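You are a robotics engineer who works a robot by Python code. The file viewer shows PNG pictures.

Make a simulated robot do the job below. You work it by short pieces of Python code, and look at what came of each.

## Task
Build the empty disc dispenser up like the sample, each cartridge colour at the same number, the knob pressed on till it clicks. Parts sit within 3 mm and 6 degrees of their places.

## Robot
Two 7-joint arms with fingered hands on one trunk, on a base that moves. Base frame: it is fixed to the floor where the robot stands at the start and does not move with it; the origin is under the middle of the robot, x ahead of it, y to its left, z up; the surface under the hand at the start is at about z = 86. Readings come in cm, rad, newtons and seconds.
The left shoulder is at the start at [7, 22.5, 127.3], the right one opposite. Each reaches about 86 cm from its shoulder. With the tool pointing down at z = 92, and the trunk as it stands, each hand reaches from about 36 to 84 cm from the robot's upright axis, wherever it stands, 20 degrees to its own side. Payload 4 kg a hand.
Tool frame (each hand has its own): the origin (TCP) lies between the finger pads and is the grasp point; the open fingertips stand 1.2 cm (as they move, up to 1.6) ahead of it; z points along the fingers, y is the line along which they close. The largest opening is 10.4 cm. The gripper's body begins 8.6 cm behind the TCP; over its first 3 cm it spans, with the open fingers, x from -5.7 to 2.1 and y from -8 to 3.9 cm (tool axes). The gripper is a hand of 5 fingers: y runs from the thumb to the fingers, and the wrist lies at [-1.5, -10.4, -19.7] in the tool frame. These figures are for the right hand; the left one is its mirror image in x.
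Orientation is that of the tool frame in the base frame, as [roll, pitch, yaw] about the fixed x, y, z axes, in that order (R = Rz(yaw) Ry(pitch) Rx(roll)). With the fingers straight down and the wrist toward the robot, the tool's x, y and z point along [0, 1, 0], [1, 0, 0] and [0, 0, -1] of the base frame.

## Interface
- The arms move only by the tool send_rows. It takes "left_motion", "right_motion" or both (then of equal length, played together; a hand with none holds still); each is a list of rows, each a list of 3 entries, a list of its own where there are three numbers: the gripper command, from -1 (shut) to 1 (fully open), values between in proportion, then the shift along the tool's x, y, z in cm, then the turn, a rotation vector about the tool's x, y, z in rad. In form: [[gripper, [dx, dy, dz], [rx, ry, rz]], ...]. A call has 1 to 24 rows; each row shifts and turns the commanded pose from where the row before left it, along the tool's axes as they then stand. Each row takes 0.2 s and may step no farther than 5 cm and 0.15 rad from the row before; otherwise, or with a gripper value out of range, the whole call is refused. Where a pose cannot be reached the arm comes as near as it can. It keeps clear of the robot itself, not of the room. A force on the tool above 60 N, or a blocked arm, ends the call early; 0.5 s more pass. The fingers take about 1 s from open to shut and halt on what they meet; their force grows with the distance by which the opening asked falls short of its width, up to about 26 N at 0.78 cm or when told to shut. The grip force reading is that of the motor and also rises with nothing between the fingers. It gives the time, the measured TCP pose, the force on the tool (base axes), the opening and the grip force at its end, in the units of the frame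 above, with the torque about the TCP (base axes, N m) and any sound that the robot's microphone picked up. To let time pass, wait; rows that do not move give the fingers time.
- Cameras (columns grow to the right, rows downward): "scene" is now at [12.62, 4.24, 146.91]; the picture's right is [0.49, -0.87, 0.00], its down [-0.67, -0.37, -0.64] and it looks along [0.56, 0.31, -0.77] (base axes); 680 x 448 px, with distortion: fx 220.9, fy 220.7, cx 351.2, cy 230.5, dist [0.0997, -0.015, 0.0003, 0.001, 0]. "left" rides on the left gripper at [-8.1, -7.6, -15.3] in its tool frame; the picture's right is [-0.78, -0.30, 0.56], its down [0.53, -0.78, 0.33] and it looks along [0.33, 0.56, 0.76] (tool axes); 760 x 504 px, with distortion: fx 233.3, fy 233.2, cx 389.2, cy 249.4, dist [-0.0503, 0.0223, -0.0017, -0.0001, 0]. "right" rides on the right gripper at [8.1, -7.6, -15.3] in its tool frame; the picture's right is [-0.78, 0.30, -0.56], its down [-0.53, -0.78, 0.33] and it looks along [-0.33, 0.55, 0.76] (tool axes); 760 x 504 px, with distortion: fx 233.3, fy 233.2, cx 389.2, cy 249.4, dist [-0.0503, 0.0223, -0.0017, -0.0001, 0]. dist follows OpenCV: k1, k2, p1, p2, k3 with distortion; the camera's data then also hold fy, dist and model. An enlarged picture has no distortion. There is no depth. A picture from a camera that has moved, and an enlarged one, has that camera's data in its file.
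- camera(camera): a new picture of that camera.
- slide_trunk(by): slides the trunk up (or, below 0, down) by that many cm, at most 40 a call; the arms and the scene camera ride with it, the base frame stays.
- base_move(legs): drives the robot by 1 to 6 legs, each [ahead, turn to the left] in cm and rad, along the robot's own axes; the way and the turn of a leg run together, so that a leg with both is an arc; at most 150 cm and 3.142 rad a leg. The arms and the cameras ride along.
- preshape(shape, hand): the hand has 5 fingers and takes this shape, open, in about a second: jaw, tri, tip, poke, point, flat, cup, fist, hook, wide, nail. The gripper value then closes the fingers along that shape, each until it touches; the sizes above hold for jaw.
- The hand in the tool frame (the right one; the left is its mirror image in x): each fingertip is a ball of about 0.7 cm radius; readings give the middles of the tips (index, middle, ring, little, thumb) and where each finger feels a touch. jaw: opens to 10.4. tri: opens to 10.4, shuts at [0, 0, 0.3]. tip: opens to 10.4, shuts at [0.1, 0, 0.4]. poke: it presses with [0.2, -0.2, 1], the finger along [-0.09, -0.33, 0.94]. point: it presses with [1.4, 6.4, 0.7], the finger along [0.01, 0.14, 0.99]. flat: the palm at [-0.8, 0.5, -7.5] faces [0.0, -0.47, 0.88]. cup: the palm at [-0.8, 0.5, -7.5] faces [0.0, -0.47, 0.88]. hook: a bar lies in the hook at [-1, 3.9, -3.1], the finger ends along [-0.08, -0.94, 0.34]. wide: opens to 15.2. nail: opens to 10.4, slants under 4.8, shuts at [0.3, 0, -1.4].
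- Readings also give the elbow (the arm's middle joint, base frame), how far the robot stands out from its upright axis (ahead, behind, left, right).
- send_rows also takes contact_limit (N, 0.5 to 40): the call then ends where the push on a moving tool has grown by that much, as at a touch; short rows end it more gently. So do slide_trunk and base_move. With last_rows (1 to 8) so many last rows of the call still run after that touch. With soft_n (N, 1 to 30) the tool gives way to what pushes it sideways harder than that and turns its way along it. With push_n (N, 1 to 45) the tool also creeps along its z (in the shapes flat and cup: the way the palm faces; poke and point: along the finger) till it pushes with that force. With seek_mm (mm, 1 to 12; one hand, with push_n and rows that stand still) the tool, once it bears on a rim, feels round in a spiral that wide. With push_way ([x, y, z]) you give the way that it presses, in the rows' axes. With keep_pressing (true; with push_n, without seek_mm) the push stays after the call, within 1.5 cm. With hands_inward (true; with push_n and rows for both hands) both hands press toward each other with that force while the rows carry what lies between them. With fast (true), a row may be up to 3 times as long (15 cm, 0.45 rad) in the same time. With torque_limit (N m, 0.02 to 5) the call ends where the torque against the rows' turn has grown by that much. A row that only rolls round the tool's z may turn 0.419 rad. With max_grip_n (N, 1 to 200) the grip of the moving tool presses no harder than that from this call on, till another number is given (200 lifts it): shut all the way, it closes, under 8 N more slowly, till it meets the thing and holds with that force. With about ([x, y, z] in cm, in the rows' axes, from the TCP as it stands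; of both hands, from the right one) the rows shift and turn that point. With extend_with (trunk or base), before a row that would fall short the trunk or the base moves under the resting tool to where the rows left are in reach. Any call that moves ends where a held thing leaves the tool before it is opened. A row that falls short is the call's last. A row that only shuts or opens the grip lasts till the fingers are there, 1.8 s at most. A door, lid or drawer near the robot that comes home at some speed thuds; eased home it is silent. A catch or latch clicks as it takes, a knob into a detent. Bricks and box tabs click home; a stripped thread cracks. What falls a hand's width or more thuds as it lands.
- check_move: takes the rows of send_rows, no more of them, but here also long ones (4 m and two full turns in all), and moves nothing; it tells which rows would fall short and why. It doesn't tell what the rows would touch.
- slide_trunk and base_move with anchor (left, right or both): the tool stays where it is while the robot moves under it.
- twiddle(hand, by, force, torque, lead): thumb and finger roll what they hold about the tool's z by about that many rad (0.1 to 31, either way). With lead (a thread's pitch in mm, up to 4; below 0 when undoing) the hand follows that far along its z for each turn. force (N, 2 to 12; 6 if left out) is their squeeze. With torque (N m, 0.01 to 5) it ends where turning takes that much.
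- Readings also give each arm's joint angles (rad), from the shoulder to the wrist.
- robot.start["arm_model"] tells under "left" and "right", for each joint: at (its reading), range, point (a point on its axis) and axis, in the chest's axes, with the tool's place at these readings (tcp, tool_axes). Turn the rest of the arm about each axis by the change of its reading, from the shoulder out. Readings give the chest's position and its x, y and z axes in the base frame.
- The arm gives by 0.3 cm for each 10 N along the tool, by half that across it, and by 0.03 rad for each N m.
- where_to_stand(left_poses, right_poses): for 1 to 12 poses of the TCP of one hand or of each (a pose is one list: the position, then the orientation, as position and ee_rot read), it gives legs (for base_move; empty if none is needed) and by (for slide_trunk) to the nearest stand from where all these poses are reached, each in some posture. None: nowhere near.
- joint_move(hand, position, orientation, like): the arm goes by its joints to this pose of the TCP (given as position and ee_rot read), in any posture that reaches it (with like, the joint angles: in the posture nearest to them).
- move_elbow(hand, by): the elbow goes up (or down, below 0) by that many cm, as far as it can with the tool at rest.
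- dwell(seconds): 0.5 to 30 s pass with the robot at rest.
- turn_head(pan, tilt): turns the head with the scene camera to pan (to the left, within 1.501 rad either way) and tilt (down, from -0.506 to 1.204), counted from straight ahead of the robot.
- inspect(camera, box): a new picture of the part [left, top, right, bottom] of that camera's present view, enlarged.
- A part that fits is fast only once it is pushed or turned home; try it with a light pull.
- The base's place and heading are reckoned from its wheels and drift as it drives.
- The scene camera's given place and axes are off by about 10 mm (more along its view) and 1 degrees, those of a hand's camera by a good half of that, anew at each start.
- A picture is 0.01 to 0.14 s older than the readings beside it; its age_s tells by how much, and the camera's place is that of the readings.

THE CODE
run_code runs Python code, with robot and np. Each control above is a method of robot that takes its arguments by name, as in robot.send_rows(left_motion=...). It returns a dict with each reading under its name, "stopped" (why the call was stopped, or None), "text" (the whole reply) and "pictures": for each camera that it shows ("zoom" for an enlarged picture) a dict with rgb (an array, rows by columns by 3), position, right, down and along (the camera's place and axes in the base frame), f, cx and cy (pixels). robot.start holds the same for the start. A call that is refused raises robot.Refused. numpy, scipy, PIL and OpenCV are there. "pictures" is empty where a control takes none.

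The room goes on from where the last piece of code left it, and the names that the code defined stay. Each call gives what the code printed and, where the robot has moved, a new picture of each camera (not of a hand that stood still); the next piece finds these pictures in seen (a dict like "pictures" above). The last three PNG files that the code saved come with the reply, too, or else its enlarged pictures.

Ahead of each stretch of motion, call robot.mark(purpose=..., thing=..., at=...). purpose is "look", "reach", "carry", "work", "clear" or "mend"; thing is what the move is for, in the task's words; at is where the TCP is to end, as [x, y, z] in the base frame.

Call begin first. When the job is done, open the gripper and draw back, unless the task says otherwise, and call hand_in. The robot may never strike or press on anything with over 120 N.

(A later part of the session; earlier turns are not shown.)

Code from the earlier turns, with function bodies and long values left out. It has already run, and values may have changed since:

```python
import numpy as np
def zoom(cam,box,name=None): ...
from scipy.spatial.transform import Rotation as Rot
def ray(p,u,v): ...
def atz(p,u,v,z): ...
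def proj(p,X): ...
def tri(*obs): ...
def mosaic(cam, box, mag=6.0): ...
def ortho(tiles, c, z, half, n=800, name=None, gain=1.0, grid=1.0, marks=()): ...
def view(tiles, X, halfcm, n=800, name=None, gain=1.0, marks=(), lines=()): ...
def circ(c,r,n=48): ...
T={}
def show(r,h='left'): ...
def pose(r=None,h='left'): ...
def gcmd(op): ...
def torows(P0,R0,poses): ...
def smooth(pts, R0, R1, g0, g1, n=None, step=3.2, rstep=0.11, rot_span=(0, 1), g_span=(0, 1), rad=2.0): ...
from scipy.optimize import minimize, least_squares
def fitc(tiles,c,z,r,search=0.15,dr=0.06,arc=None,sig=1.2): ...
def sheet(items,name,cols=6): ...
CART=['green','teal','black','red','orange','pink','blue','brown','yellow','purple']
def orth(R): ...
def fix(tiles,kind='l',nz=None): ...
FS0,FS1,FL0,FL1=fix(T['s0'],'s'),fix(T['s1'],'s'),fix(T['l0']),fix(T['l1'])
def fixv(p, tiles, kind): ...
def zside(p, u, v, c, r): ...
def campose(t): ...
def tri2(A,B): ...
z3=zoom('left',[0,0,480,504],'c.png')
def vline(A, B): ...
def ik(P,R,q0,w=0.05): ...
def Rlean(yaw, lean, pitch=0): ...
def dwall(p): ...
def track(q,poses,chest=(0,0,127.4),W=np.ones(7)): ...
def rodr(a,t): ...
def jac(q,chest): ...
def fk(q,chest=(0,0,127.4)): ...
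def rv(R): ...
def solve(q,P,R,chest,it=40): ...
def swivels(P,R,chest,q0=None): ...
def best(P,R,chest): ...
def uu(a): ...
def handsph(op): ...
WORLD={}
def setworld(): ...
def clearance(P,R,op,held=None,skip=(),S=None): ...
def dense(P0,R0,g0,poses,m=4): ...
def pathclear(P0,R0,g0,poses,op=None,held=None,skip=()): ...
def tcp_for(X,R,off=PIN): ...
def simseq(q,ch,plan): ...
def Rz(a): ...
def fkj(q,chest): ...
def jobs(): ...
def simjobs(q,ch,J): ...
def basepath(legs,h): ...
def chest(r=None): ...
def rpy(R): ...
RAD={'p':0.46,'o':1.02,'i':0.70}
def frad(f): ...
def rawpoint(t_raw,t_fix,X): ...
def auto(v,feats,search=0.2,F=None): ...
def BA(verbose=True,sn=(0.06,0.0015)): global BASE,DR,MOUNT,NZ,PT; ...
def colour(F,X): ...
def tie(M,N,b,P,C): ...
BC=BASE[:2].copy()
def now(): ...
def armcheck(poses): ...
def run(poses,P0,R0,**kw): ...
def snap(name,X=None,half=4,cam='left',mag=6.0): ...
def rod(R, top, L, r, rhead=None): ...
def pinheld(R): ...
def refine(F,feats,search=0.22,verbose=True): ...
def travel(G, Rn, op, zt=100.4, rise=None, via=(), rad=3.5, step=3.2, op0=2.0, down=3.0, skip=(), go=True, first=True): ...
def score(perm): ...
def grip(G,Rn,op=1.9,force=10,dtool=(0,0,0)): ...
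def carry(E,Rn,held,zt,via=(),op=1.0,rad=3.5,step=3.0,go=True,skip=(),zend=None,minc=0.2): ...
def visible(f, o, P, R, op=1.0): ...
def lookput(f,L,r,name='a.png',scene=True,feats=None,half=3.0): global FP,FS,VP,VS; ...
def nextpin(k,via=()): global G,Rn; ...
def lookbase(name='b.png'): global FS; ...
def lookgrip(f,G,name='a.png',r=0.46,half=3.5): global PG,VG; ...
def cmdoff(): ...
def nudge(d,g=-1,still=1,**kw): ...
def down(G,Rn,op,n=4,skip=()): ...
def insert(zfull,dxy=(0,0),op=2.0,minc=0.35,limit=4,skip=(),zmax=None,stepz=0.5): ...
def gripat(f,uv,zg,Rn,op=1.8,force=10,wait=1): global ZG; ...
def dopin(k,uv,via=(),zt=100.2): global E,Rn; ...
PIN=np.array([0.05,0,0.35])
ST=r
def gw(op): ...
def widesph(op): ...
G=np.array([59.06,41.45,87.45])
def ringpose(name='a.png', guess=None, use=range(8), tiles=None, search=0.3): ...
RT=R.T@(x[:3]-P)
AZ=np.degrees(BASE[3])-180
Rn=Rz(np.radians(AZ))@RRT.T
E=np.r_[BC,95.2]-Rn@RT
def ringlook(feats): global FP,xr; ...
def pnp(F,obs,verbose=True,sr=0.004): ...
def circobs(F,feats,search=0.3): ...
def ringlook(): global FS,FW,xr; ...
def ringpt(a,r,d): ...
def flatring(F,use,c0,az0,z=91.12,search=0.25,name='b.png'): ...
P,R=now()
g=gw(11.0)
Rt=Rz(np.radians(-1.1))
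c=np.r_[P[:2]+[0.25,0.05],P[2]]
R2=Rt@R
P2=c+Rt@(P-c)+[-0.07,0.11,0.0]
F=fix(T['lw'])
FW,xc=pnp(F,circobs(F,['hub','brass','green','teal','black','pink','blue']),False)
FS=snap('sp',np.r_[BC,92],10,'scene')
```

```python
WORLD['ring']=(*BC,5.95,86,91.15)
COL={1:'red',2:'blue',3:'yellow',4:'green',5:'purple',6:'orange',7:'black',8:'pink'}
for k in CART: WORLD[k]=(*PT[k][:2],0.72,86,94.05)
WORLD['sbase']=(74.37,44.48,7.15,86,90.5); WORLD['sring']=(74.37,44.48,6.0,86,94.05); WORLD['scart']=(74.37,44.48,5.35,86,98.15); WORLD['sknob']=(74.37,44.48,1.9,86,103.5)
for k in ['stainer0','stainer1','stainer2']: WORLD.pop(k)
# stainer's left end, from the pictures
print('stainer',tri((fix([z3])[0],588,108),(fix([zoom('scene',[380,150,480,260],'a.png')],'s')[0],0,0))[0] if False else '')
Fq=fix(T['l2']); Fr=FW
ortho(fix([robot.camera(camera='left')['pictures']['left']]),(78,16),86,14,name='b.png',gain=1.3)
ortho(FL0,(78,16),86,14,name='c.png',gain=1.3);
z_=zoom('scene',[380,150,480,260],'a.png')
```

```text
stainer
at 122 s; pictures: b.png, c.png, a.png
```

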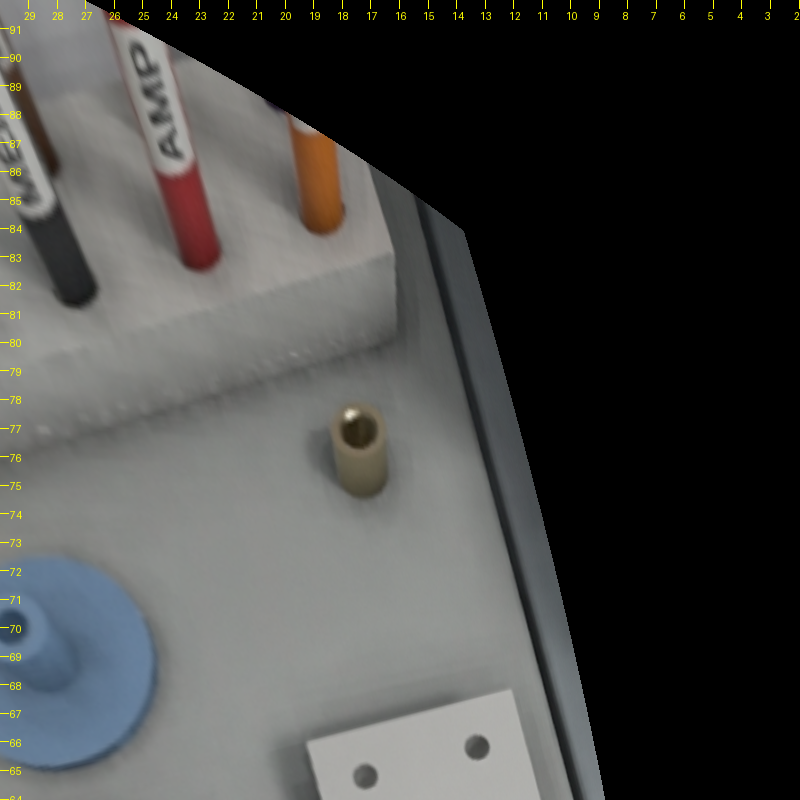

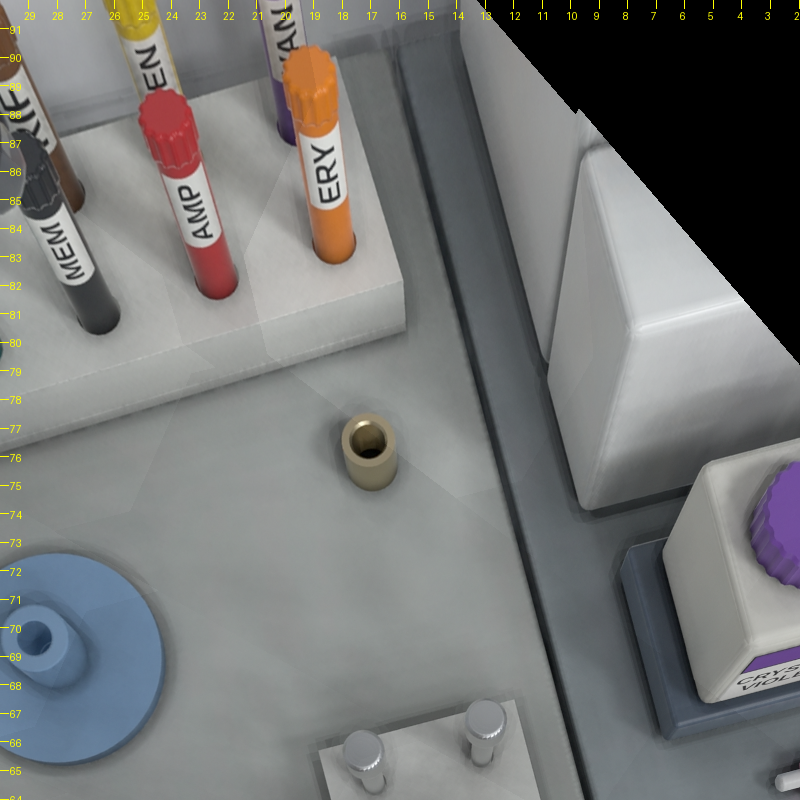

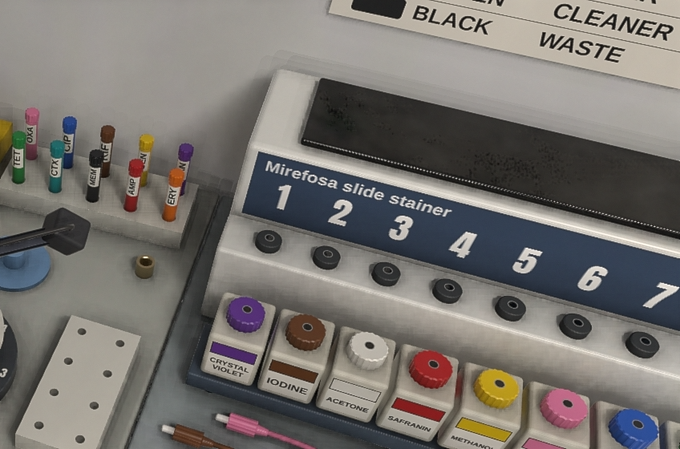

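```python
zf=fix([z_],'s')[0]
def onside(p,u,v):
    o,d=ray(p,u,v); n=np.array([-0.255,0.967,0]); t=(np.array([74.1,9.8,86])-o)@n/(d@n); return o+t*d
print(onside(zf,277,71),onside(zf,253,150),onside(zf,230,216),onside(zf,217,255),onside(zf,204,312))
for i in range(7):
    for j in range(4):
        c=np.array([79.2,11.1])+(2+2.2*i)*uu(14.8)+(2+3*j)*uu(-75.2); WORLD[f'st{i}{j}']=(*c,2.4,86,105.5)
for j in range(4): WORLD[f'sl{j}']=(*(np.array([74.1,9.8])+2.6*uu(14.8)+(2.6+3*j)*uu(-75.2)),3.0,86,95.5)
order=[5,6,4,7,3,8,2,1]
def search(order,yaws=range(-40,61,10),leans=(0,)):
    W0=dict(WORLD); out=[]
    for s in order:
        c=COL[s]; rows=[]
        for lean in leans:
            for yaw in yaws:
                R_=Rlean(yaw,lean); a=clearance(tcp_for(np.r_[PT[c][:2],93.6],R_),R_,2.4,skip=(c,)); b=clearance(tcp_for(np.r_[PT[f'o{s}'][:2],95.1],R_),R_,2.2)
                rows.append((yaw,lean,a[0],b[0],a[1],b[1]))
        print(s,c,[(r[0],r[1],r[2],r[3]) for r in rows if min(r[2],r[3])>0.25]); 
        del WORLD[c]; WORLD[f'cart{s}']=(*PT[f'o{s}'][:2],0.72,86,95.27)
    WORLD.clear(); WORLD.update(W0)
search(order)
```

```text
[ 88.63  13.63 103.48] [84.52 12.55 97.7 ] [76.69 10.48 96.51] [73.12  9.54 95.14] [75.75 10.24 84.57]
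5 purple [(-40, 0, 0.97, 1.28), (-30, 0, 1.25, 1.1), (-20, 0, 1.13, 0.96), (-10, 0, 0.78, 0.87), (0, 0, 0.49, 0.49), (30, 0, 0.4, 0.5), (40, 0, 0.63, 0.87), (50, 0, 0.96, 0.97)]
6 orange [(-30, 0, 1.38, 0.34), (-20, 0, 1.78, 0.65), (-10, 0, 2.13, 1.01), (0, 0, 2.45, 1.37), (10, 0, 2.77, 1.19), (20, 0, 2.05, 1.03), (30, 0, 1.47, 0.91), (40, 0, 1.25, 0.68), (50, 0, 1.25, 0.34)]
4 green [(-40, 0, 0.89, 0.34), (-20, 0, 1.05, 0.35), (-10, 0, 0.66, 0.7), (0, 0, 0.34, 0.91), (40, 0, 0.51, 1.0), (50, 0, 0.79, 0.64), (60, 0, 1.23, 0.33)]
7 black [(-40, 0, 0.89, 0.64), (-30, 0, 1.32, 0.33), (40, 0, 0.5, 1.2), (50, 0, 0.87, 1.27), (60, 0, 1.3, 1.1)]
3 yellow [(-40, 0, 0.99, 0.97), (-30, 0, 1.37, 1.11), (-20, 0, 1.1, 1.28), (-10, 0, 0.75, 1.18), (0, 0, 0.47, 0.81), (10, 0, 0.3, 0.48)]
8 pink [(0, 0, 2.43, 0.79), (10, 0, 2.02, 0.48), (60, 0, 0.89, 0.34)]
2 blue [(-40, 0, 0.89, 0.64), (-30, 0, 1.32, 0.33), (20, 0, 0.28, 0.37), (30, 0, 0.39, 0.52), (40, 0, 0.63, 0.49)]
1 red [(-20, 0, 3.51, 0.59), (-10, 0, 3.26, 0.49), (40, 0, 1.25, 0.46), (50, 0, 1.25, 0.64), (60, 0, 1.25, 0.33)]
at 122 s; pictures: none, as the robot has not moved
```

```python
search([5,4,3,6,8,7,2,1],yaws=range(-30,61,5))
P,R=now(); robot.mark(purpose='clear',thing='ring',at=[62,25,103])
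ps=[(P,R,gw(13.2))]+smooth([P,np.r_[P[:2],101.5],(64,24.5,103)],R,Rlean(25,0),gw(13.2),gw(12),rad=3.5,rot_span=(0.42,1),g_span=(0.5,1),step=3.0)
print(len(ps),min(clearance(p,R_,0,S=widesph((g+1)*7.6),skip=['ring','shaft','stub']) for p,R_,g in dense(P,R,gw(13.2),ps)),armcheck(ps),max(np.linalg.norm(x[2]) for x in torows(P,R,ps)))
print([clearance(p,R_,0,S=widesph((g+1)*7.6),skip=['ring'])[:2] for p,R_,g in ps])
```

```text
5 purple [(-30, 0, 1.25, 1.1), (-25, 0, 1.32, 1.03), (-20, 0, 1.13, 0.96), (-15, 0, 0.95, 0.91), (-10, 0, 0.78, 0.87), (-5, 0, 0.62, 0.68), (0, 0, 0.49, 0.49), (5, 0, 0.39, 0.34), (25, 0, 0.32, 0.35), (30, 0, 0.4, 0.5), (35, 0, 0.5, 0.7), (40, 0, 0.63, 0.87), (45, 0, 0.79, 0.91), (50, 0, 0.96, 0.97), (55, 0, 0.58, 1.03)]
4 green [(-20, 0, 1.05, 0.35), (-15, 0, 0.85, 0.5), (-10, 0, 0.66, 0.7), (-5, 0, 0.49, 0.87), (0, 0, 0.34, 0.91), (35, 0, 0.36, 1.18), (40, 0, 0.51, 1.0), (45, 0, 0.65, 0.81), (50, 0, 0.79, 0.64), (55, 0, 0.99, 0.48), (60, 0, 1.23, 0.33)]
3 yellow [(-30, 0, 1.37, 1.11), (-25, 0, 1.29, 1.19), (-20, 0, 1.1, 1.28), (-15, 0, 0.92, 1.37), (-10, 0, 0.75, 1.18), (-5, 0, 0.6, 1.0), (0, 0, 0.47, 0.81), (5, 0, 0.37, 0.64), (10, 0, 0.3, 0.48), (15, 0, 0.27, 0.33)]
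6 orange [(-30, 0, 1.38, 0.34), (-25, 0, 1.58, 0.49), (-20, 0, 1.78, 0.65), (-15, 0, 1.96, 0.83), (-10, 0, 2.13, 1.01), (-5, 0, 2.29, 1.2), (0, 0, 2.45, 1.37), (5, 0, 2.61, 1.28), (10, 0, 2.77, 1.19), (15, 0, 2.47, 1.1), (20, 0, 2.05, 1.03), (25, 0, 1.71, 0.96), (30, 0, 1.47, 0.91), (35, 0, 1.27, 0.87), (40, 0, 1.25, 0.68), (45, 0, 1.25, 0.49), (50, 0, 1.25, 0.34)]
8 pink [(-5, 0, 2.32, 0.46), (0, 0, 2.43, 0.79), (5, 0, 2.21, 0.88), (10, 0, 2.02, 0.95), (15, 0, 1.86, 1.03), (20, 0, 1.75, 1.12), (25, 0, 1.67, 1.21), (30, 0, 1.43, 1.32), (35, 0, 1.22, 1.42), (40, 0, 1.05, 1.52), (45, 0, 0.93, 1.63), (50, 0, 0.86, 1.74), (55, 0, 0.85, 1.84), (60, 0, 0.89, 1.94)]
7 black [(-30, 0, 1.32, 0.33), (50, 0, 0.87, 0.31), (55, 0, 1.08, 0.39), (60, 0, 1.3, 0.49)]
2 blue [(-30, 0, 1.32, 0.33), (20, 0, 0.28, 0.37), (25, 0, 0.32, 0.59), (30, 0, 0.39, 0.52), (35, 0, 0.5, 0.49), (40, 0, 0.63, 0.49)]
1 red [(-25, 0, 3.65, 0.37), (-20, 0, 3.51, 0.59), (-15, 0, 3.37, 0.52), (-10, 0, 3.26, 0.49), (-5, 0, 3.17, 0.49), (40, 0, 1.25, 0.46), (45, 0, 1.25, 0.79), (50, 0, 1.25, 0.64), (55, 0, 1.25, 0.48), (60, 0, 1.25, 0.33)]
12 (0.94, 'o6', 4) {'wall': 22.0, 'axis': 31.2, 'err': 0.0, 'lim': 0.2} 0.1028867868713634
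[(0.16, 'stub'), (1.11, 'stub'), (2.52, 'stub'), (3.62, 'pin6'), (4.87, 'pin6'), (5.98, 'stub'), (6.59, 'stub'), (6.16, 'stub'), (5.86, 'stub'), (5.92, 'stub'), (6.21, 'stub'), (6.52, 'stub')]
at 122 s; pictures: none, as the robot has not moved
```

```python
r=run(ps,P,R)
robot.mark(purpose='reach',thing='purple cartridge',at=[*PT['purple'][:2],93.95])
r=robot.preshape(shape='tip',hand='left'); ST=r; show(r)
def gocart(s,yaw,via=(),zt=101.5,op0=2.2,first=True,rise=True):
    global Rn,G
    c=COL[s]; Rn=Rlean(yaw,0); G=tcp_for(np.r_[PT[c][:2],93.6],Rn); robot.mark(purpose='reach',thing=c+' cartridge',at=G.tolist())
    if rise: travel(G,Rn,2.5,zt=zt,via=via,op0=op0,down=3.8,step=3.8)
    else:
        P,R=now(); ps=smooth([P,np.r_[G[:2],98.0],G],R,Rn,1,gcmd(2.5),rad=3.0,step=3.6,rot_span=(0,0.8),g_span=(0,0.6))
        cl=pathclear(P,R,1,ps); a=armcheck(ps); print(len(ps),cl,a); assert cl[0]>0.2 and a['wall']>10 and a['err']<0.3
        run(ps,P,R)
    lookgrip(c,G,r=0.69)
gocart(5,-20,rise=False)
FS=snap('sp',np.r_[BC,92],10,'scene'); xf=flatring(FS,[0,4,5,6,7,3],BC,AZ,name=None); lookbase()
```

```text
t 125.0 stop None pos [63.92, 24.42, 103.23] rot [-3.137, 0.001, 2.0] F [0.6, 0.6, -0.7] Tq [0.01, -0.03, 0.0] open 12.06 ff 0.0
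   elbow [28.97, 22.38, 104.31] wall 22.1
t 125.9 stop None pos [63.91, 24.41, 103.22] rot [-3.137, 0.001, 2.002] F [0.5, 0.8, 0.2] Tq [0.0, 0.0, -0.04] open 9.33 ff 0.1
12 (0.46, 'purple', 8, (np.float64(85.3), np.float64(19.4), np.float64(94.2))) {'wall': 22.2, 'axis': 41.6, 'err': 0.0, 'lim': 0.35}
t 130.0 stop None pos [85.61, 19.32, 93.87] rot [3.14, 0.001, 1.226] F [0.1, -0.2, 0.6] Tq [0.0, 0.01, -0.01] open 2.53 ff 0.1
   elbow [45.86, 18.12, 115.72] wall 30.6
at [85.45 19.3  93.83] [85.61 19.32 93.87] want [85.26 19.44 93.95] diff(tool) [ 0.06 -0.23 -0.12] rot [0.05 3.54 3.65]
expected at px [338.84 333.65]
off [ 0.04 -0.14] turn 0.32 {0: [0.04, -0.08], 4: [0.03, -0.17], 5: [0.05, -0.16], 6: [0.05, -0.14], 7: [0.04, -0.1], 3: [0.24, -0.16]}
at 130 s; pictures: scene, left, a.png, b.png
```

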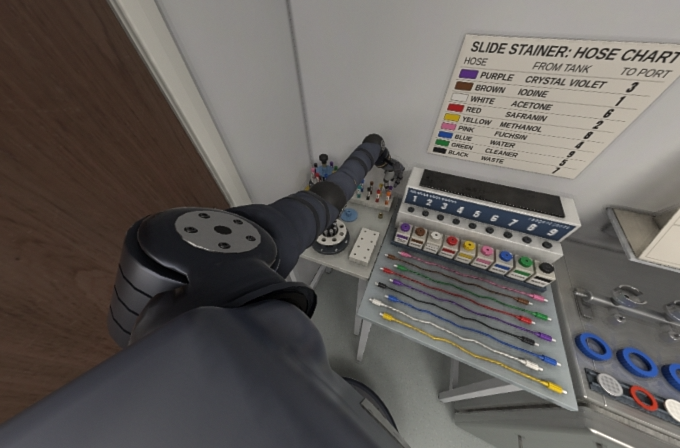

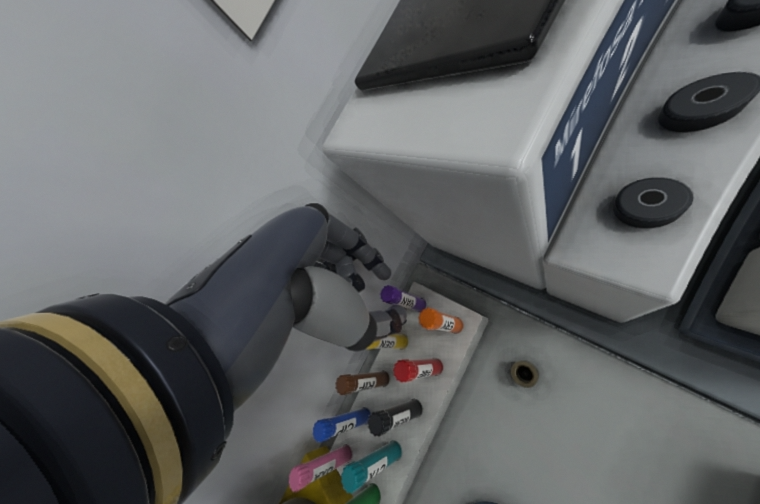

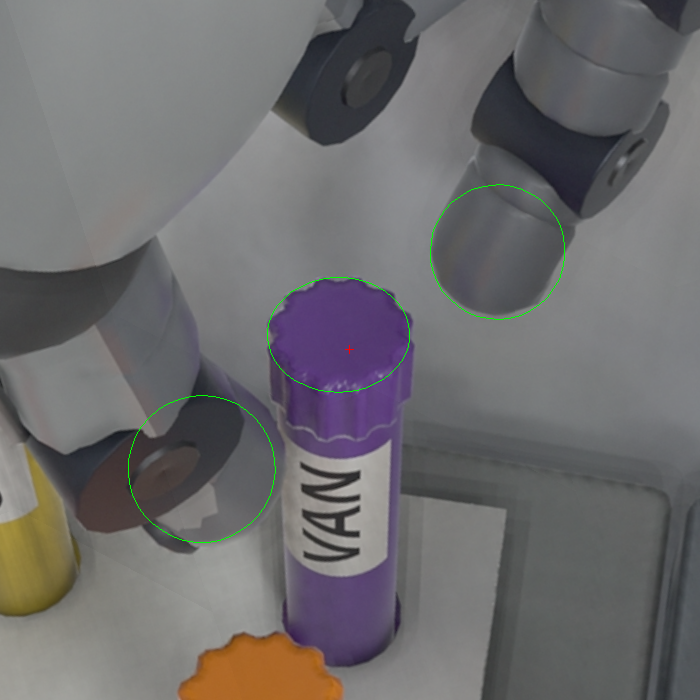

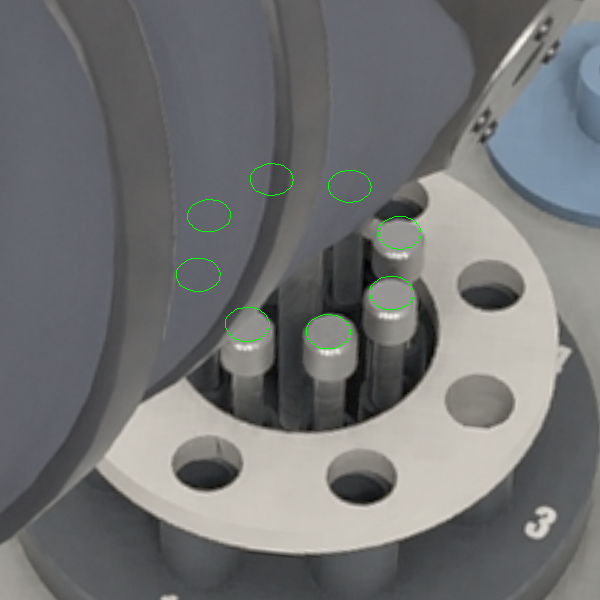

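```python
def setholes(x):
    for s in range(1,9): PT[f'h{s}']=np.r_[x[:2]+4.6*uu(x[2]+180+45*(s-1)),91.12]
setholes(np.r_[BC+[0.03,-0.14],AZ+0.4]); RAD['h']=0.8
def cartheld(R): return rod(R,PIN+R.T@np.array([0,0,0.45]),7.65,0.62,0.72)
def lookcart(s,name='a.png'):
    global FP,VP,VS,FS
    F=snap('lp',np.r_[BC,92.5],9,mag=5.5); P,R=now(); o=F[0]['position']
    fs=[f'h{j}' for j in range(1,9) if j!=s and f'cart{j}' not in WORLD and visible(f'h{j}',o,P,R)]
    obs=[(f,fitc(F,PT[f],91.12,0.8,search=0.35,dr=0)[0],PT[f]) for f in fs]
    for k,v in WORLD.items():
        if k[:4]=='cart' and k!=f'cart{s}':
            PT[k]=np.array([v[0],v[1],95.25])
            if visible(k,o,P,R): obs.append((k,fitc(F,PT[k],95.25,0.69,search=0.35,dr=0)[0],PT[k]))
    FP,xc=pnp(F,obs,sr=0.002); Pc=campose(T['lp'][0])[0]+xc[:3]; print('tcp by picture',Pc,'reading',pose()[0])
    zt=(0.5*(Pc+pose()[0])+R@PIN)[2]-(ZG-86.4); c=0.5*(PT[f'h{s}'][:2]+PT[f'o{s}'][:2]); r=0.6
    def ideal(o):
        e=np.cross(np.r_[c,90]-o,[0,0,1]); e/=np.linalg.norm(e)
        return [circ(np.r_[c,zt+0.05],r),circ(PT[f'h{s}'],0.8),circ(np.r_[c,zt+7.65],0.69)]+[np.array([np.r_[c,zt+0.05]+sg*r*e,np.r_[c,zt+6.5]+sg*r*e]) for sg in (-1,1)]
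    VP=view(FP,np.r_[c,zt+3.2],3.6,n=800,name=name,gain=1.4,lines=ideal(FP[0]['position'])); print('tip z',round(zt,2),'right',VP['right'],'ideal tip px',proj(VP,np.r_[c,zt+0.05])[0],'near edge',proj(VP,circ(np.r_[c,zt+0.05],r))[:,1].max().round())
    FS=snap('sp',np.r_[BC,93],10,'scene'); VS=view(FS,np.r_[c,zt+3.2],5,name='b.png',gain=1.4,n=600,lines=ideal(FS[0]['position'])); print('scene right',VS['right'])
    global CT; CT=(c,zt)
def tipoff(uL,uR,vlow,V=None):
    # offset of the cartridge's foot from its aim, from its left and right edge and lowest point in the view
    V=V or VP; c,zt=CT; X=atz(V,(uL+uR)/2,vlow,zt+0.05); d=(X-V['position'])[:2]; d/=np.linalg.norm(d); return X[:2]+0.58*d-c
def docart(s,uv,via=(),zt=102.6):
    global E
    c=COL[s]; WORLD.pop(c,None); aim=0.5*(PT[f'h{s}'][:2]+PT[f'o{s}'][:2])
    E=tcp_for(np.r_[aim,98.95],Rn)
    P,R=now(); ps=carry(E,Rn,cartheld(Rn),zt,via,go=False,step=3.4); assert pathclear(P,R,-1,ps,op=1.3,held=cartheld(Rn))[0]>0.2
    r=gripat(c,uv,93.58,Rn,op=2.1,force=10); assert r['left_opening']>0.7 and r['left_finger_force']>3.5
    E[2]+=ZG-93.6
    robot.mark(purpose='carry',thing=c+' cartridge',at=(E-[0,0,3.9]).tolist())
    carry(E,Rn,cartheld(Rn),zt,via,op=1.3,step=3.4); lookcart(s)
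docart(5,(344,335),zt=103.2)
```

```text
15 clear (0.6, 'ring', 46) [59.2 27.6 99.3] {'wall': 15.2, 'axis': 42.7, 'err': 0.01, 'lim': 0.45}
seen offset [ 0. -0.  0.] step [ 0.06 -0.23 -0.08]
t 131.8 stop None pos [85.24, 19.44, 93.82] rot [3.138, -0.005, 1.218] F [-0.2, -0.7, -0.5] Tq [-0.03, -0.03, -0.01] open 1.08 ff 9.7
  > left_touch: [[0.0, 0.68, 0.44], -, -, -, [-0.07, -0.65, 0.16]]
   tips [-0.03, 1.08, 0.34] [-0.01, -1.25, 0.14]
   pinch height 93.48
15 clear (0.48, 'ring', 46) [59.2 27.6 99.2] {'wall': 15.2, 'axis': 42.6, 'err': 0.0, 'lim': 0.45}
t 135.3 stop None pos [59.33, 27.76, 99.21] rot [-3.134, 0.001, 1.22] F [-0.2, -0.7, 0.0] Tq [-0.01, 0.05, -0.03] open 1.07 ff 9.9
  > left_touch: [[0.01, 0.66, 0.48], -, -, -, [-0.09, -0.74, 0.33]]
   elbow [22.25, 27.28, 105.68] wall 15.7
cam [-0.05  0.1   0.02] [ 0.45  0.26 -1.01] {'h1': 0.01, 'h2': 0.01, 'h3': 0.01, 'h4': 0.01, 'h6': 0.01, 'h7': 0.01, 'h8': 0.01}
tcp by picture [59.23 27.85 99.21] reading [59.33 27.76 99.21]
tip z 91.78 right [ 0.43 -0.9   0.  ] ideal tip px [399.5  553.44] near edge 608.0
scene right [ 0.66 -0.75  0.  ]
at 135 s; pictures: scene, left, a.png, b.png
```

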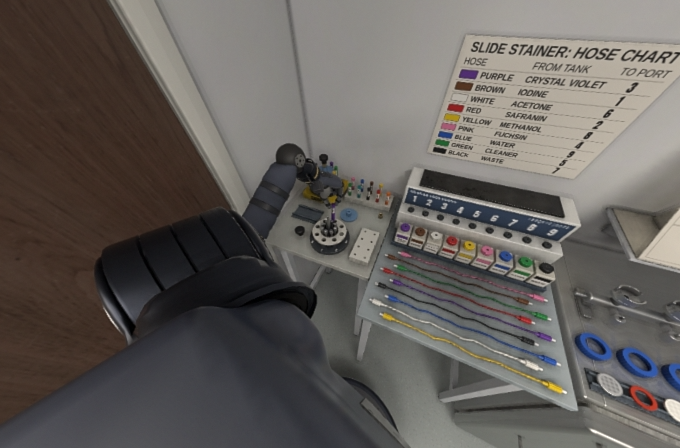

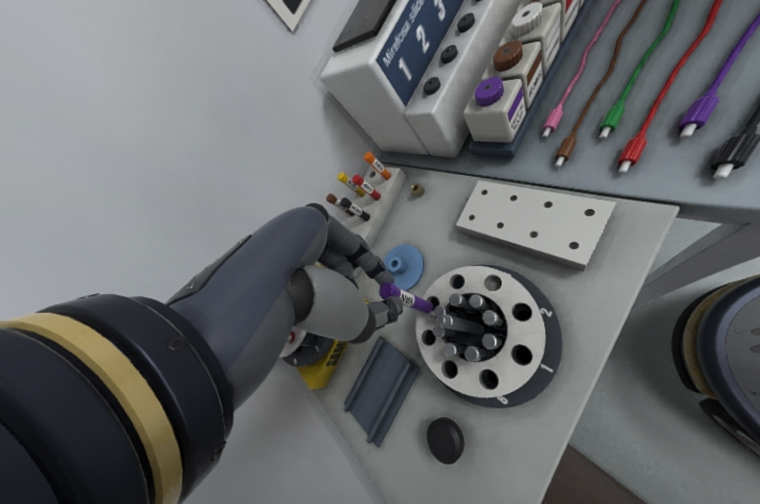

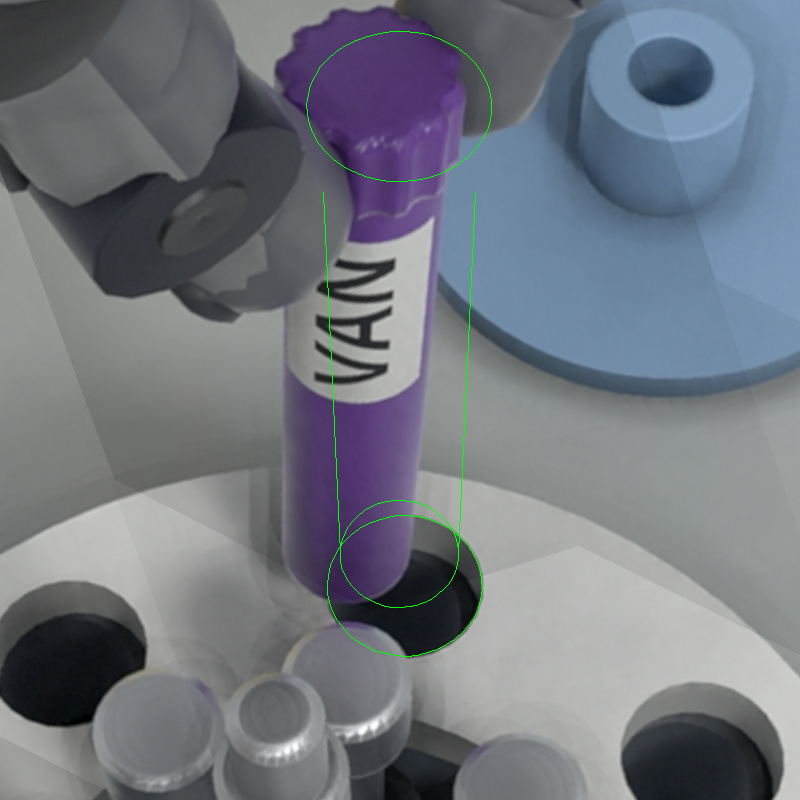

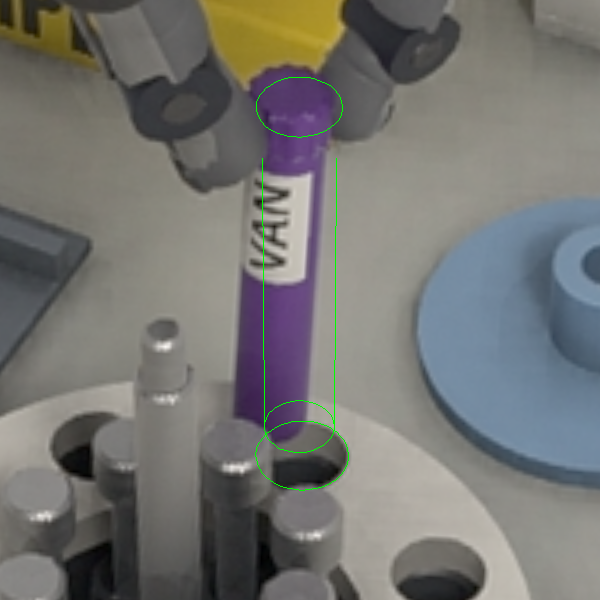

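```python
def straighten(top_off,tip_off,dz=-0.25,L=7.6,k=0.8):
    P,R=now(); t=np.array(tip_off)-np.array(top_off); w=np.cross(np.r_[t,-L]/L,[0,0,-1.0]); Rw=Rot.from_rotvec(w).as_matrix()
    piv=P+R@PIN; R2=Rw@R; P2=piv-R2@PIN+np.r_[-k*np.array(top_off),dz]; print('turn deg',np.degrees(w))
    return run([(P2,R2,-1),(P2,R2,-1)],P,R)
def topoff(u,v):
    c,zt=CT; return atz(VP,u,v,zt+7.65)[:2]-c
a,b=topoff(371,80),tipoff(283,410,603); print(a,b)
straighten(a,b); lookcart(5)
```

```text
[0.12 0.29] [-0.21  0.52]
turn deg [-1.69 -2.5  -0.  ]
t 135.8 stop None pos [59.11, 27.61, 98.99] rot [3.097, 0.016, 1.219] F [-0.4, 0.1, 0.1] Tq [0.0, 0.02, -0.01] open 1.07 ff 9.8
  > left_touch: [[0.01, 0.7, 0.41], -, -, -, [-0.07, -0.74, 0.3]]
   elbow [21.75, 26.71, 105.37] wall 16.1
cam [0.05 0.21 0.03] [ 0.7  -0.13 -1.02] {'h1': 0.01, 'h2': 0.01, 'h3': 0.01, 'h4': 0.01, 'h6': 0.01, 'h7': 0.01, 'h8': 0.01}
tcp by picture [59.07 27.68 98.97] reading [59.11 27.61 98.99]
tip z 91.55 right [ 0.37 -0.93  0.  ] ideal tip px [399.5  561.92] near edge 615.0
scene right [ 0.66 -0.75  0.  ]
at 136 s; pictures: scene, left, a.png, b.png
```

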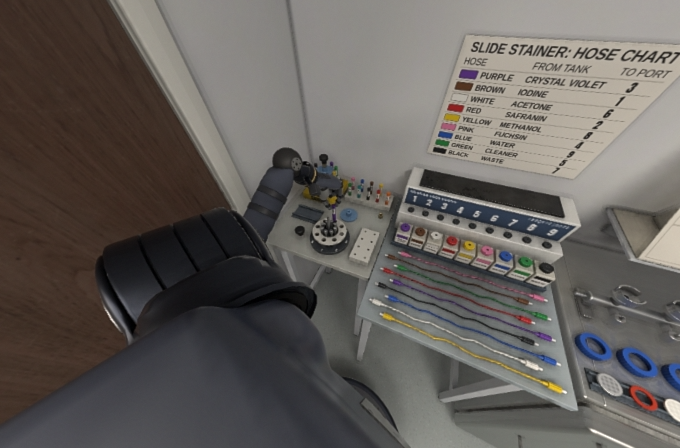

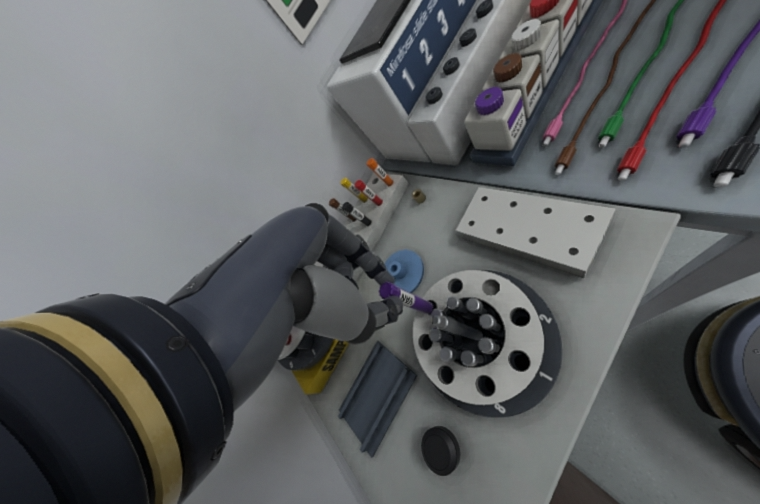

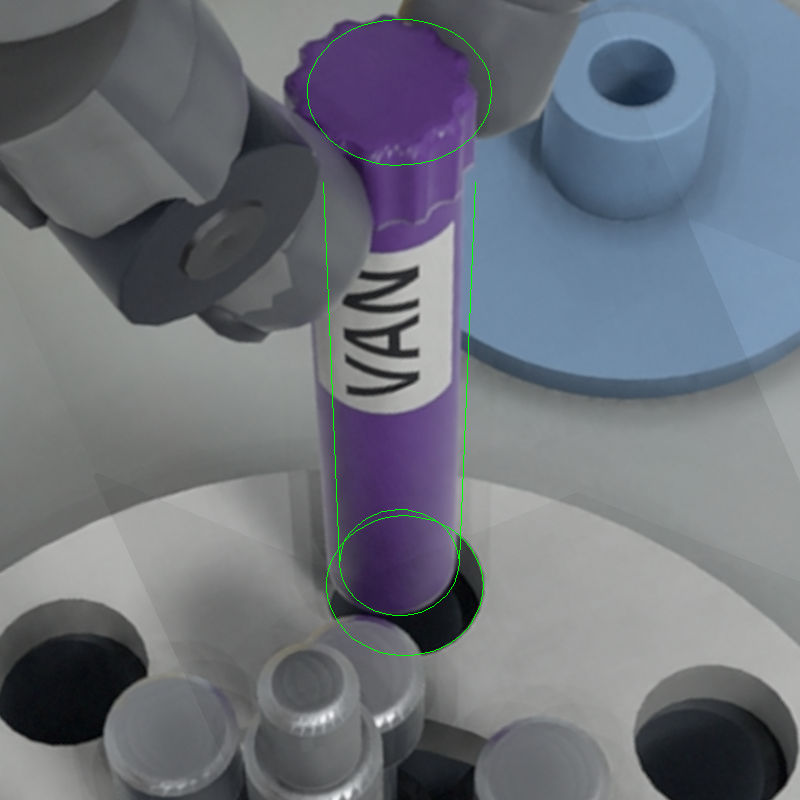

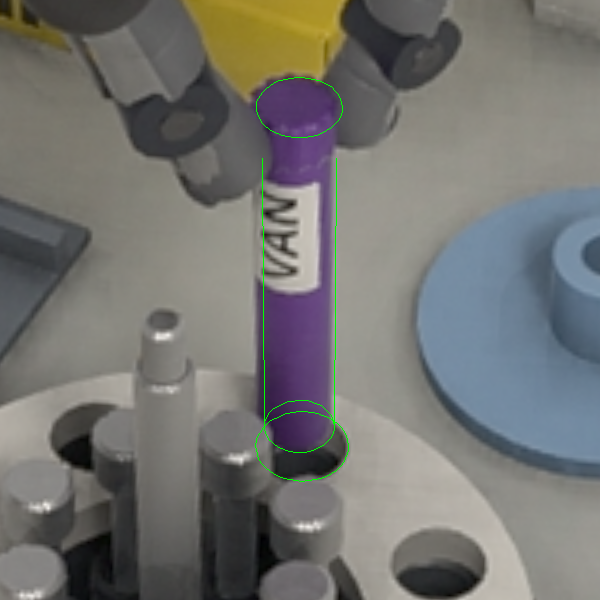

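```python
def seat(s,dxy,limit=5):
    z=ZG+0.35+1.2+0.12
    r=insert(z,dxy=dxy,op=2.2,minc=0.25,limit=limit,zmax=96.6,stepz=0.55); return r
r=seat(5,(0.03,-0.07))
F=snap('lp',np.r_[BC,92.5],9,mag=4); view(F,np.r_[PT['h5'][:2],92.5],5,name='a.png',gain=1.4,n=700);
```

```text
down to 95.15 (0.53, 'pin5', 8)
t 138.2 stop None pos [59.15, 27.55, 95.15] rot [3.095, 0.01, 1.221] F [-0.4, 0.2, -0.4] Tq [0.01, -0.03, 0.02] open 1.04 ff 10.2
  > left_touch: [[-0.04, 0.75, 0.4], -, -, -, [-0.1, -0.72, 0.32]]
   elbow [20.75, 25.22, 104.05] wall 17.3
at 138 s; pictures: scene, left, a.png
```

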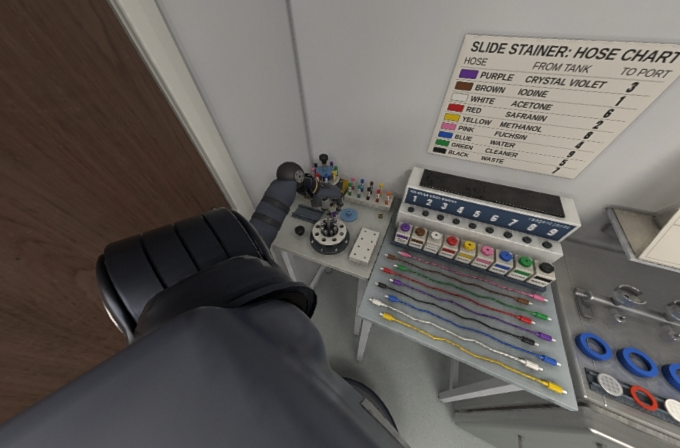

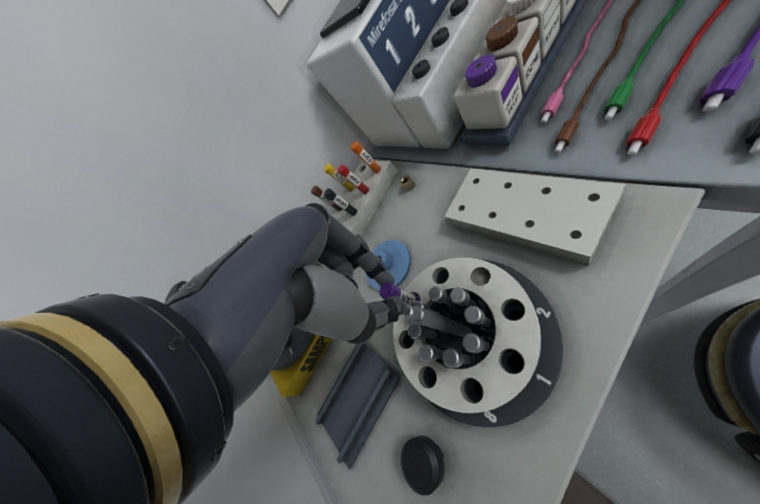

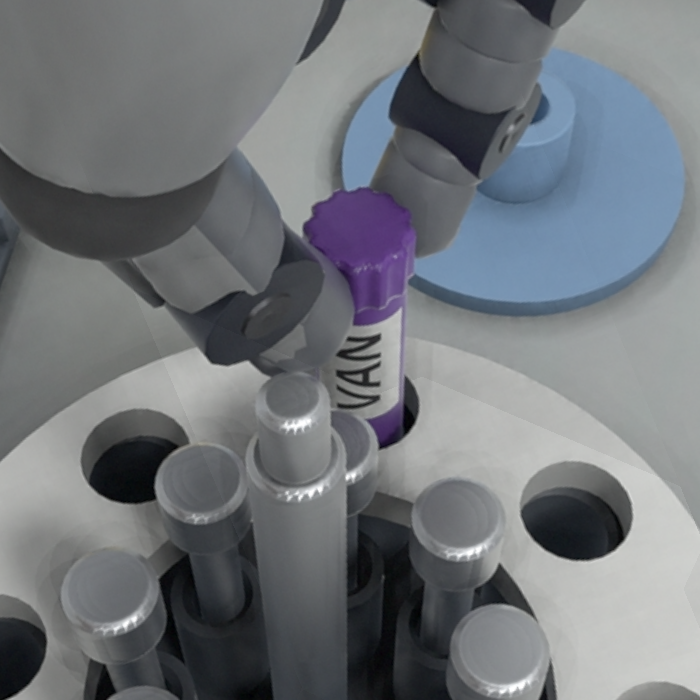

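```python
def gocart(s,yaw,prev,via=(),zt=99.5,op0=2.3,pitch=-2.7):
    global Rn,G
    c=COL[s]; Rn=Rlean(yaw,0,pitch); G=tcp_for(np.r_[PT[c][:2],93.6],Rn); robot.mark(purpose='reach',thing=c+' cartridge',at=G.tolist())
    travel(G,Rn,2.5,zt=zt,via=via,op0=op0,down=4.2,step=3.6,rad=3.0)
    WORLD[f'cart{prev}']=(*PT[f'o{prev}'][:2],0.72,86,95.27)
    lookgrip(c,G,r=0.69); lookbase()
gocart(4,-10,5)
```

```text
11 clear (0.46, 'pin5', 8) [59.2 27.5 95.1] {'wall': 16.6, 'axis': 40.1, 'err': 0.01, 'lim': 0.56}
t 141.7 stop None pos [76.89, 33.7, 94.17] rot [3.097, 0.003, 1.391] F [0.3, 0.2, 0.1] Tq [-0.02, 0.01, -0.04] open 2.42 ff 0.1
   elbow [37.22, 25.63, 111.3] wall 21.1
at [76.99 33.51 94.29] [76.89 33.7  94.17] want [76.8  33.61 93.95] diff(tool) [ 0.06 -0.22  0.33] rot [-1.    2.95 -3.56]
expected at px [341.55 359.34]
at 142 s; pictures: scene, left, a.png, b.png
```

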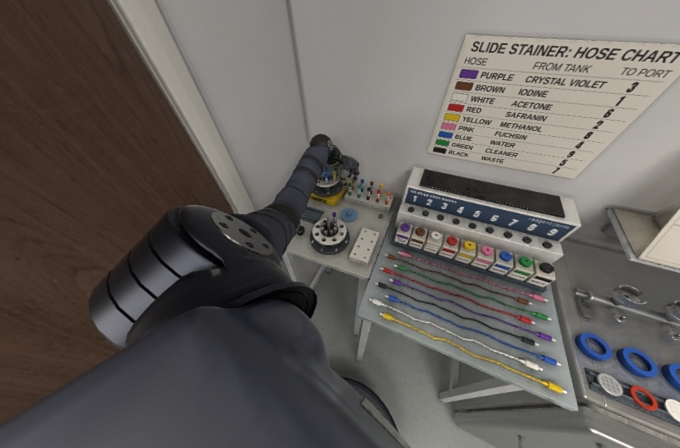

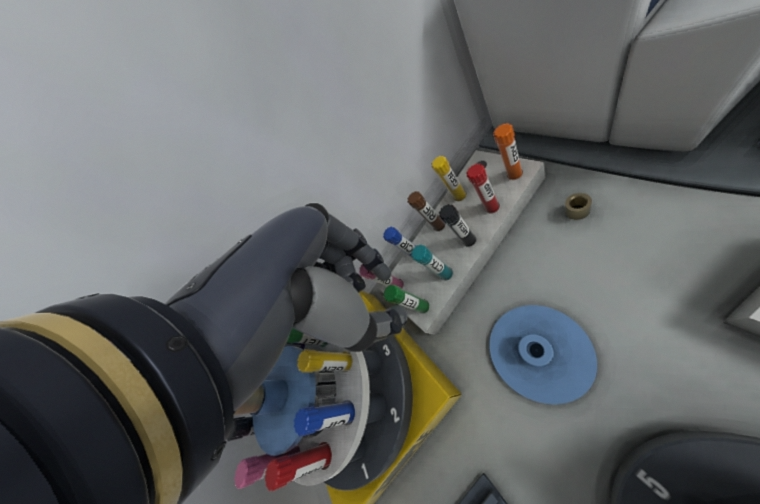

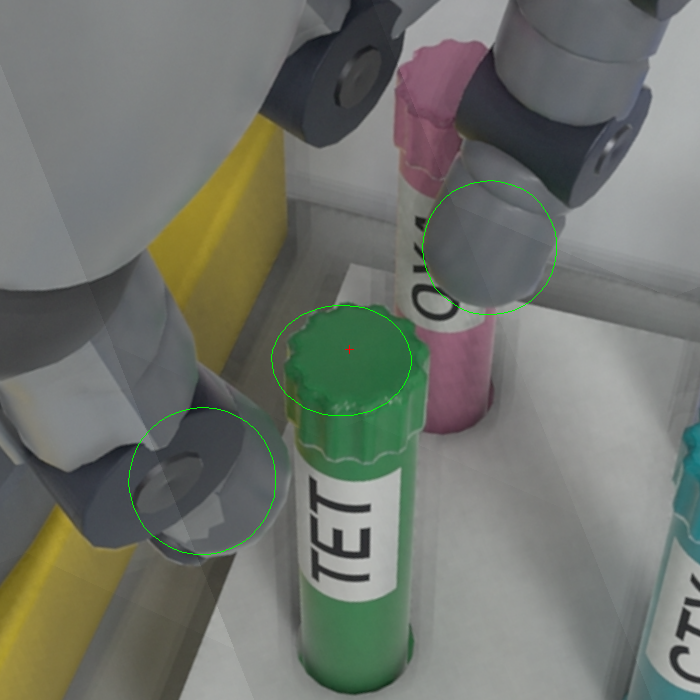

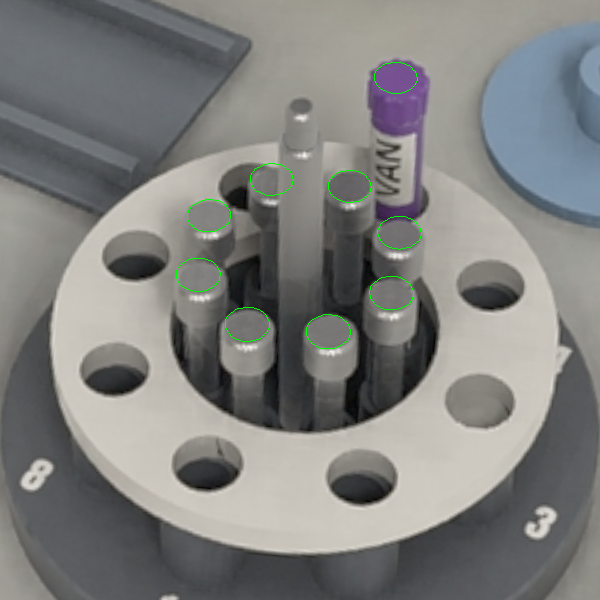

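```python
def lookcart(s,name='a.png'):
    global FP,VP,VS,FS,CT
    F=snap('lp',np.r_[BC,92.5],9,mag=5.5); P,R=now(); o=F[0]['position']
    fs=[f'h{j}' for j in range(1,9) if j!=s and f'cart{j}' not in WORLD and visible(f'h{j}',o,P,R)]
    obs=[(f,fitc(F,PT[f],91.12,0.8,search=0.35,dr=0)[0],PT[f]) for f in fs]
    if len(obs)<4:
        for k,v in WORLD.items():
            if k[:4]=='cart' and k!=f'cart{s}':
                PT[k]=np.array([v[0],v[1],95.25])
                if visible(k,o,P,R): obs.append((k,fitc(F,PT[k],95.25,0.69,search=0.35,dr=0)[0],PT[k]))
    FP,xc=pnp(F,obs,sr=0.002); Pc=campose(T['lp'][0])[0]+xc[:3]; print('tcp by picture',Pc,'reading',pose()[0])
    zt=(0.5*(Pc+pose()[0])+R@PIN)[2]-(ZG-86.4); c=0.5*(PT[f'h{s}'][:2]+PT[f'o{s}'][:2]); r=0.635
    def ideal(o):
        e=np.cross(np.r_[c,90]-o,[0,0,1]); e/=np.linalg.norm(e)
        return [circ(np.r_[c,zt+0.05],0.6),circ(PT[f'h{s}'],0.8),circ(np.r_[c,zt+7.65],0.7)]+[np.array([np.r_[c,zt+0.15]+sg*r*e,np.r_[c,zt+6.5]+sg*r*e]) for sg in (-1,1)]
    VP=view(FP,np.r_[c,zt+3.2],3.6,n=800,name=name,gain=1.4,lines=ideal(FP[0]['position'])); print('tip z',round(zt,2),'right',VP['right'],'ideal tip px',proj(VP,np.r_[c,zt+0.05])[0],'near edge',proj(VP,circ(np.r_[c,zt+0.05],0.6))[:,1].max().round(),'top',proj(VP,np.r_[c,zt+7.65])[0])
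    FS=snap('sp',np.r_[BC,93],10,'scene'); VS=view(FS,np.r_[c,zt+3.2],5,name='b.png',gain=1.4,n=600,lines=ideal(FS[0]['position'])); print('scene right',VS['right'])
    CT=(c,zt)
docart(4,(357,358),zt=100.8)
```

```text
11 clear (0.6, 'ring', 46) [58.7 24.1 99.3] {'wall': 17.2, 'axis': 39.8, 'err': 0.0, 'lim': 0.49}
seen offset [ 0.02 -0.11  0.  ] step [-0.04 -0.17  0.28]
t 143.5 stop None pos [76.68, 33.55, 94.13] rot [3.097, 0.003, 1.398] F [-0.8, 0.3, 0.2] Tq [-0.01, 0.01, -0.03] open 1.18 ff 9.5
  > left_touch: [[-0.09, 0.54, 0.3], -, -, -, [0.02, -0.95, 0.27]]
   tips [-0.1, 1.01, 0.41] [0.0, -1.42, 0.28]
   pinch height 93.7
11 clear (0.7, 'ring', 46) [58.7 24.1 99.4] {'wall': 17.2, 'axis': 39.8, 'err': 0.0, 'lim': 0.49}
t 146.1 stop None pos [58.65, 24.27, 99.22] rot [3.097, 0.003, 1.398] F [0.5, -0.2, -0.4] Tq [-0.05, -0.01, -0.03] open 1.18 ff 10.0
  > left_touch: [[-0.15, 0.51, 0.26], -, -, -, [-0.17, -0.92, 0.35]]
   elbow [20.88, 24.14, 103.89] wall 18.4
cam [-0.15  0.03  0.04] [ 0.29  0.49 -0.42] {'h1': 0.0, 'h2': 0.01, 'h3': 0.01, 'h7': 0.01, 'h8': 0.01}
tcp by picture [58.75 24.26 99.21] reading [58.65 24.27 99.22]
tip z 91.56 right [ 0.55 -0.84  0.  ] ideal tip px [399.5  560.97] near edge 615.0 top [399.5   92.81]
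scene right [ 0.63 -0.78  0.  ]
at 146 s; pictures: scene, left, a.png, b.png
```

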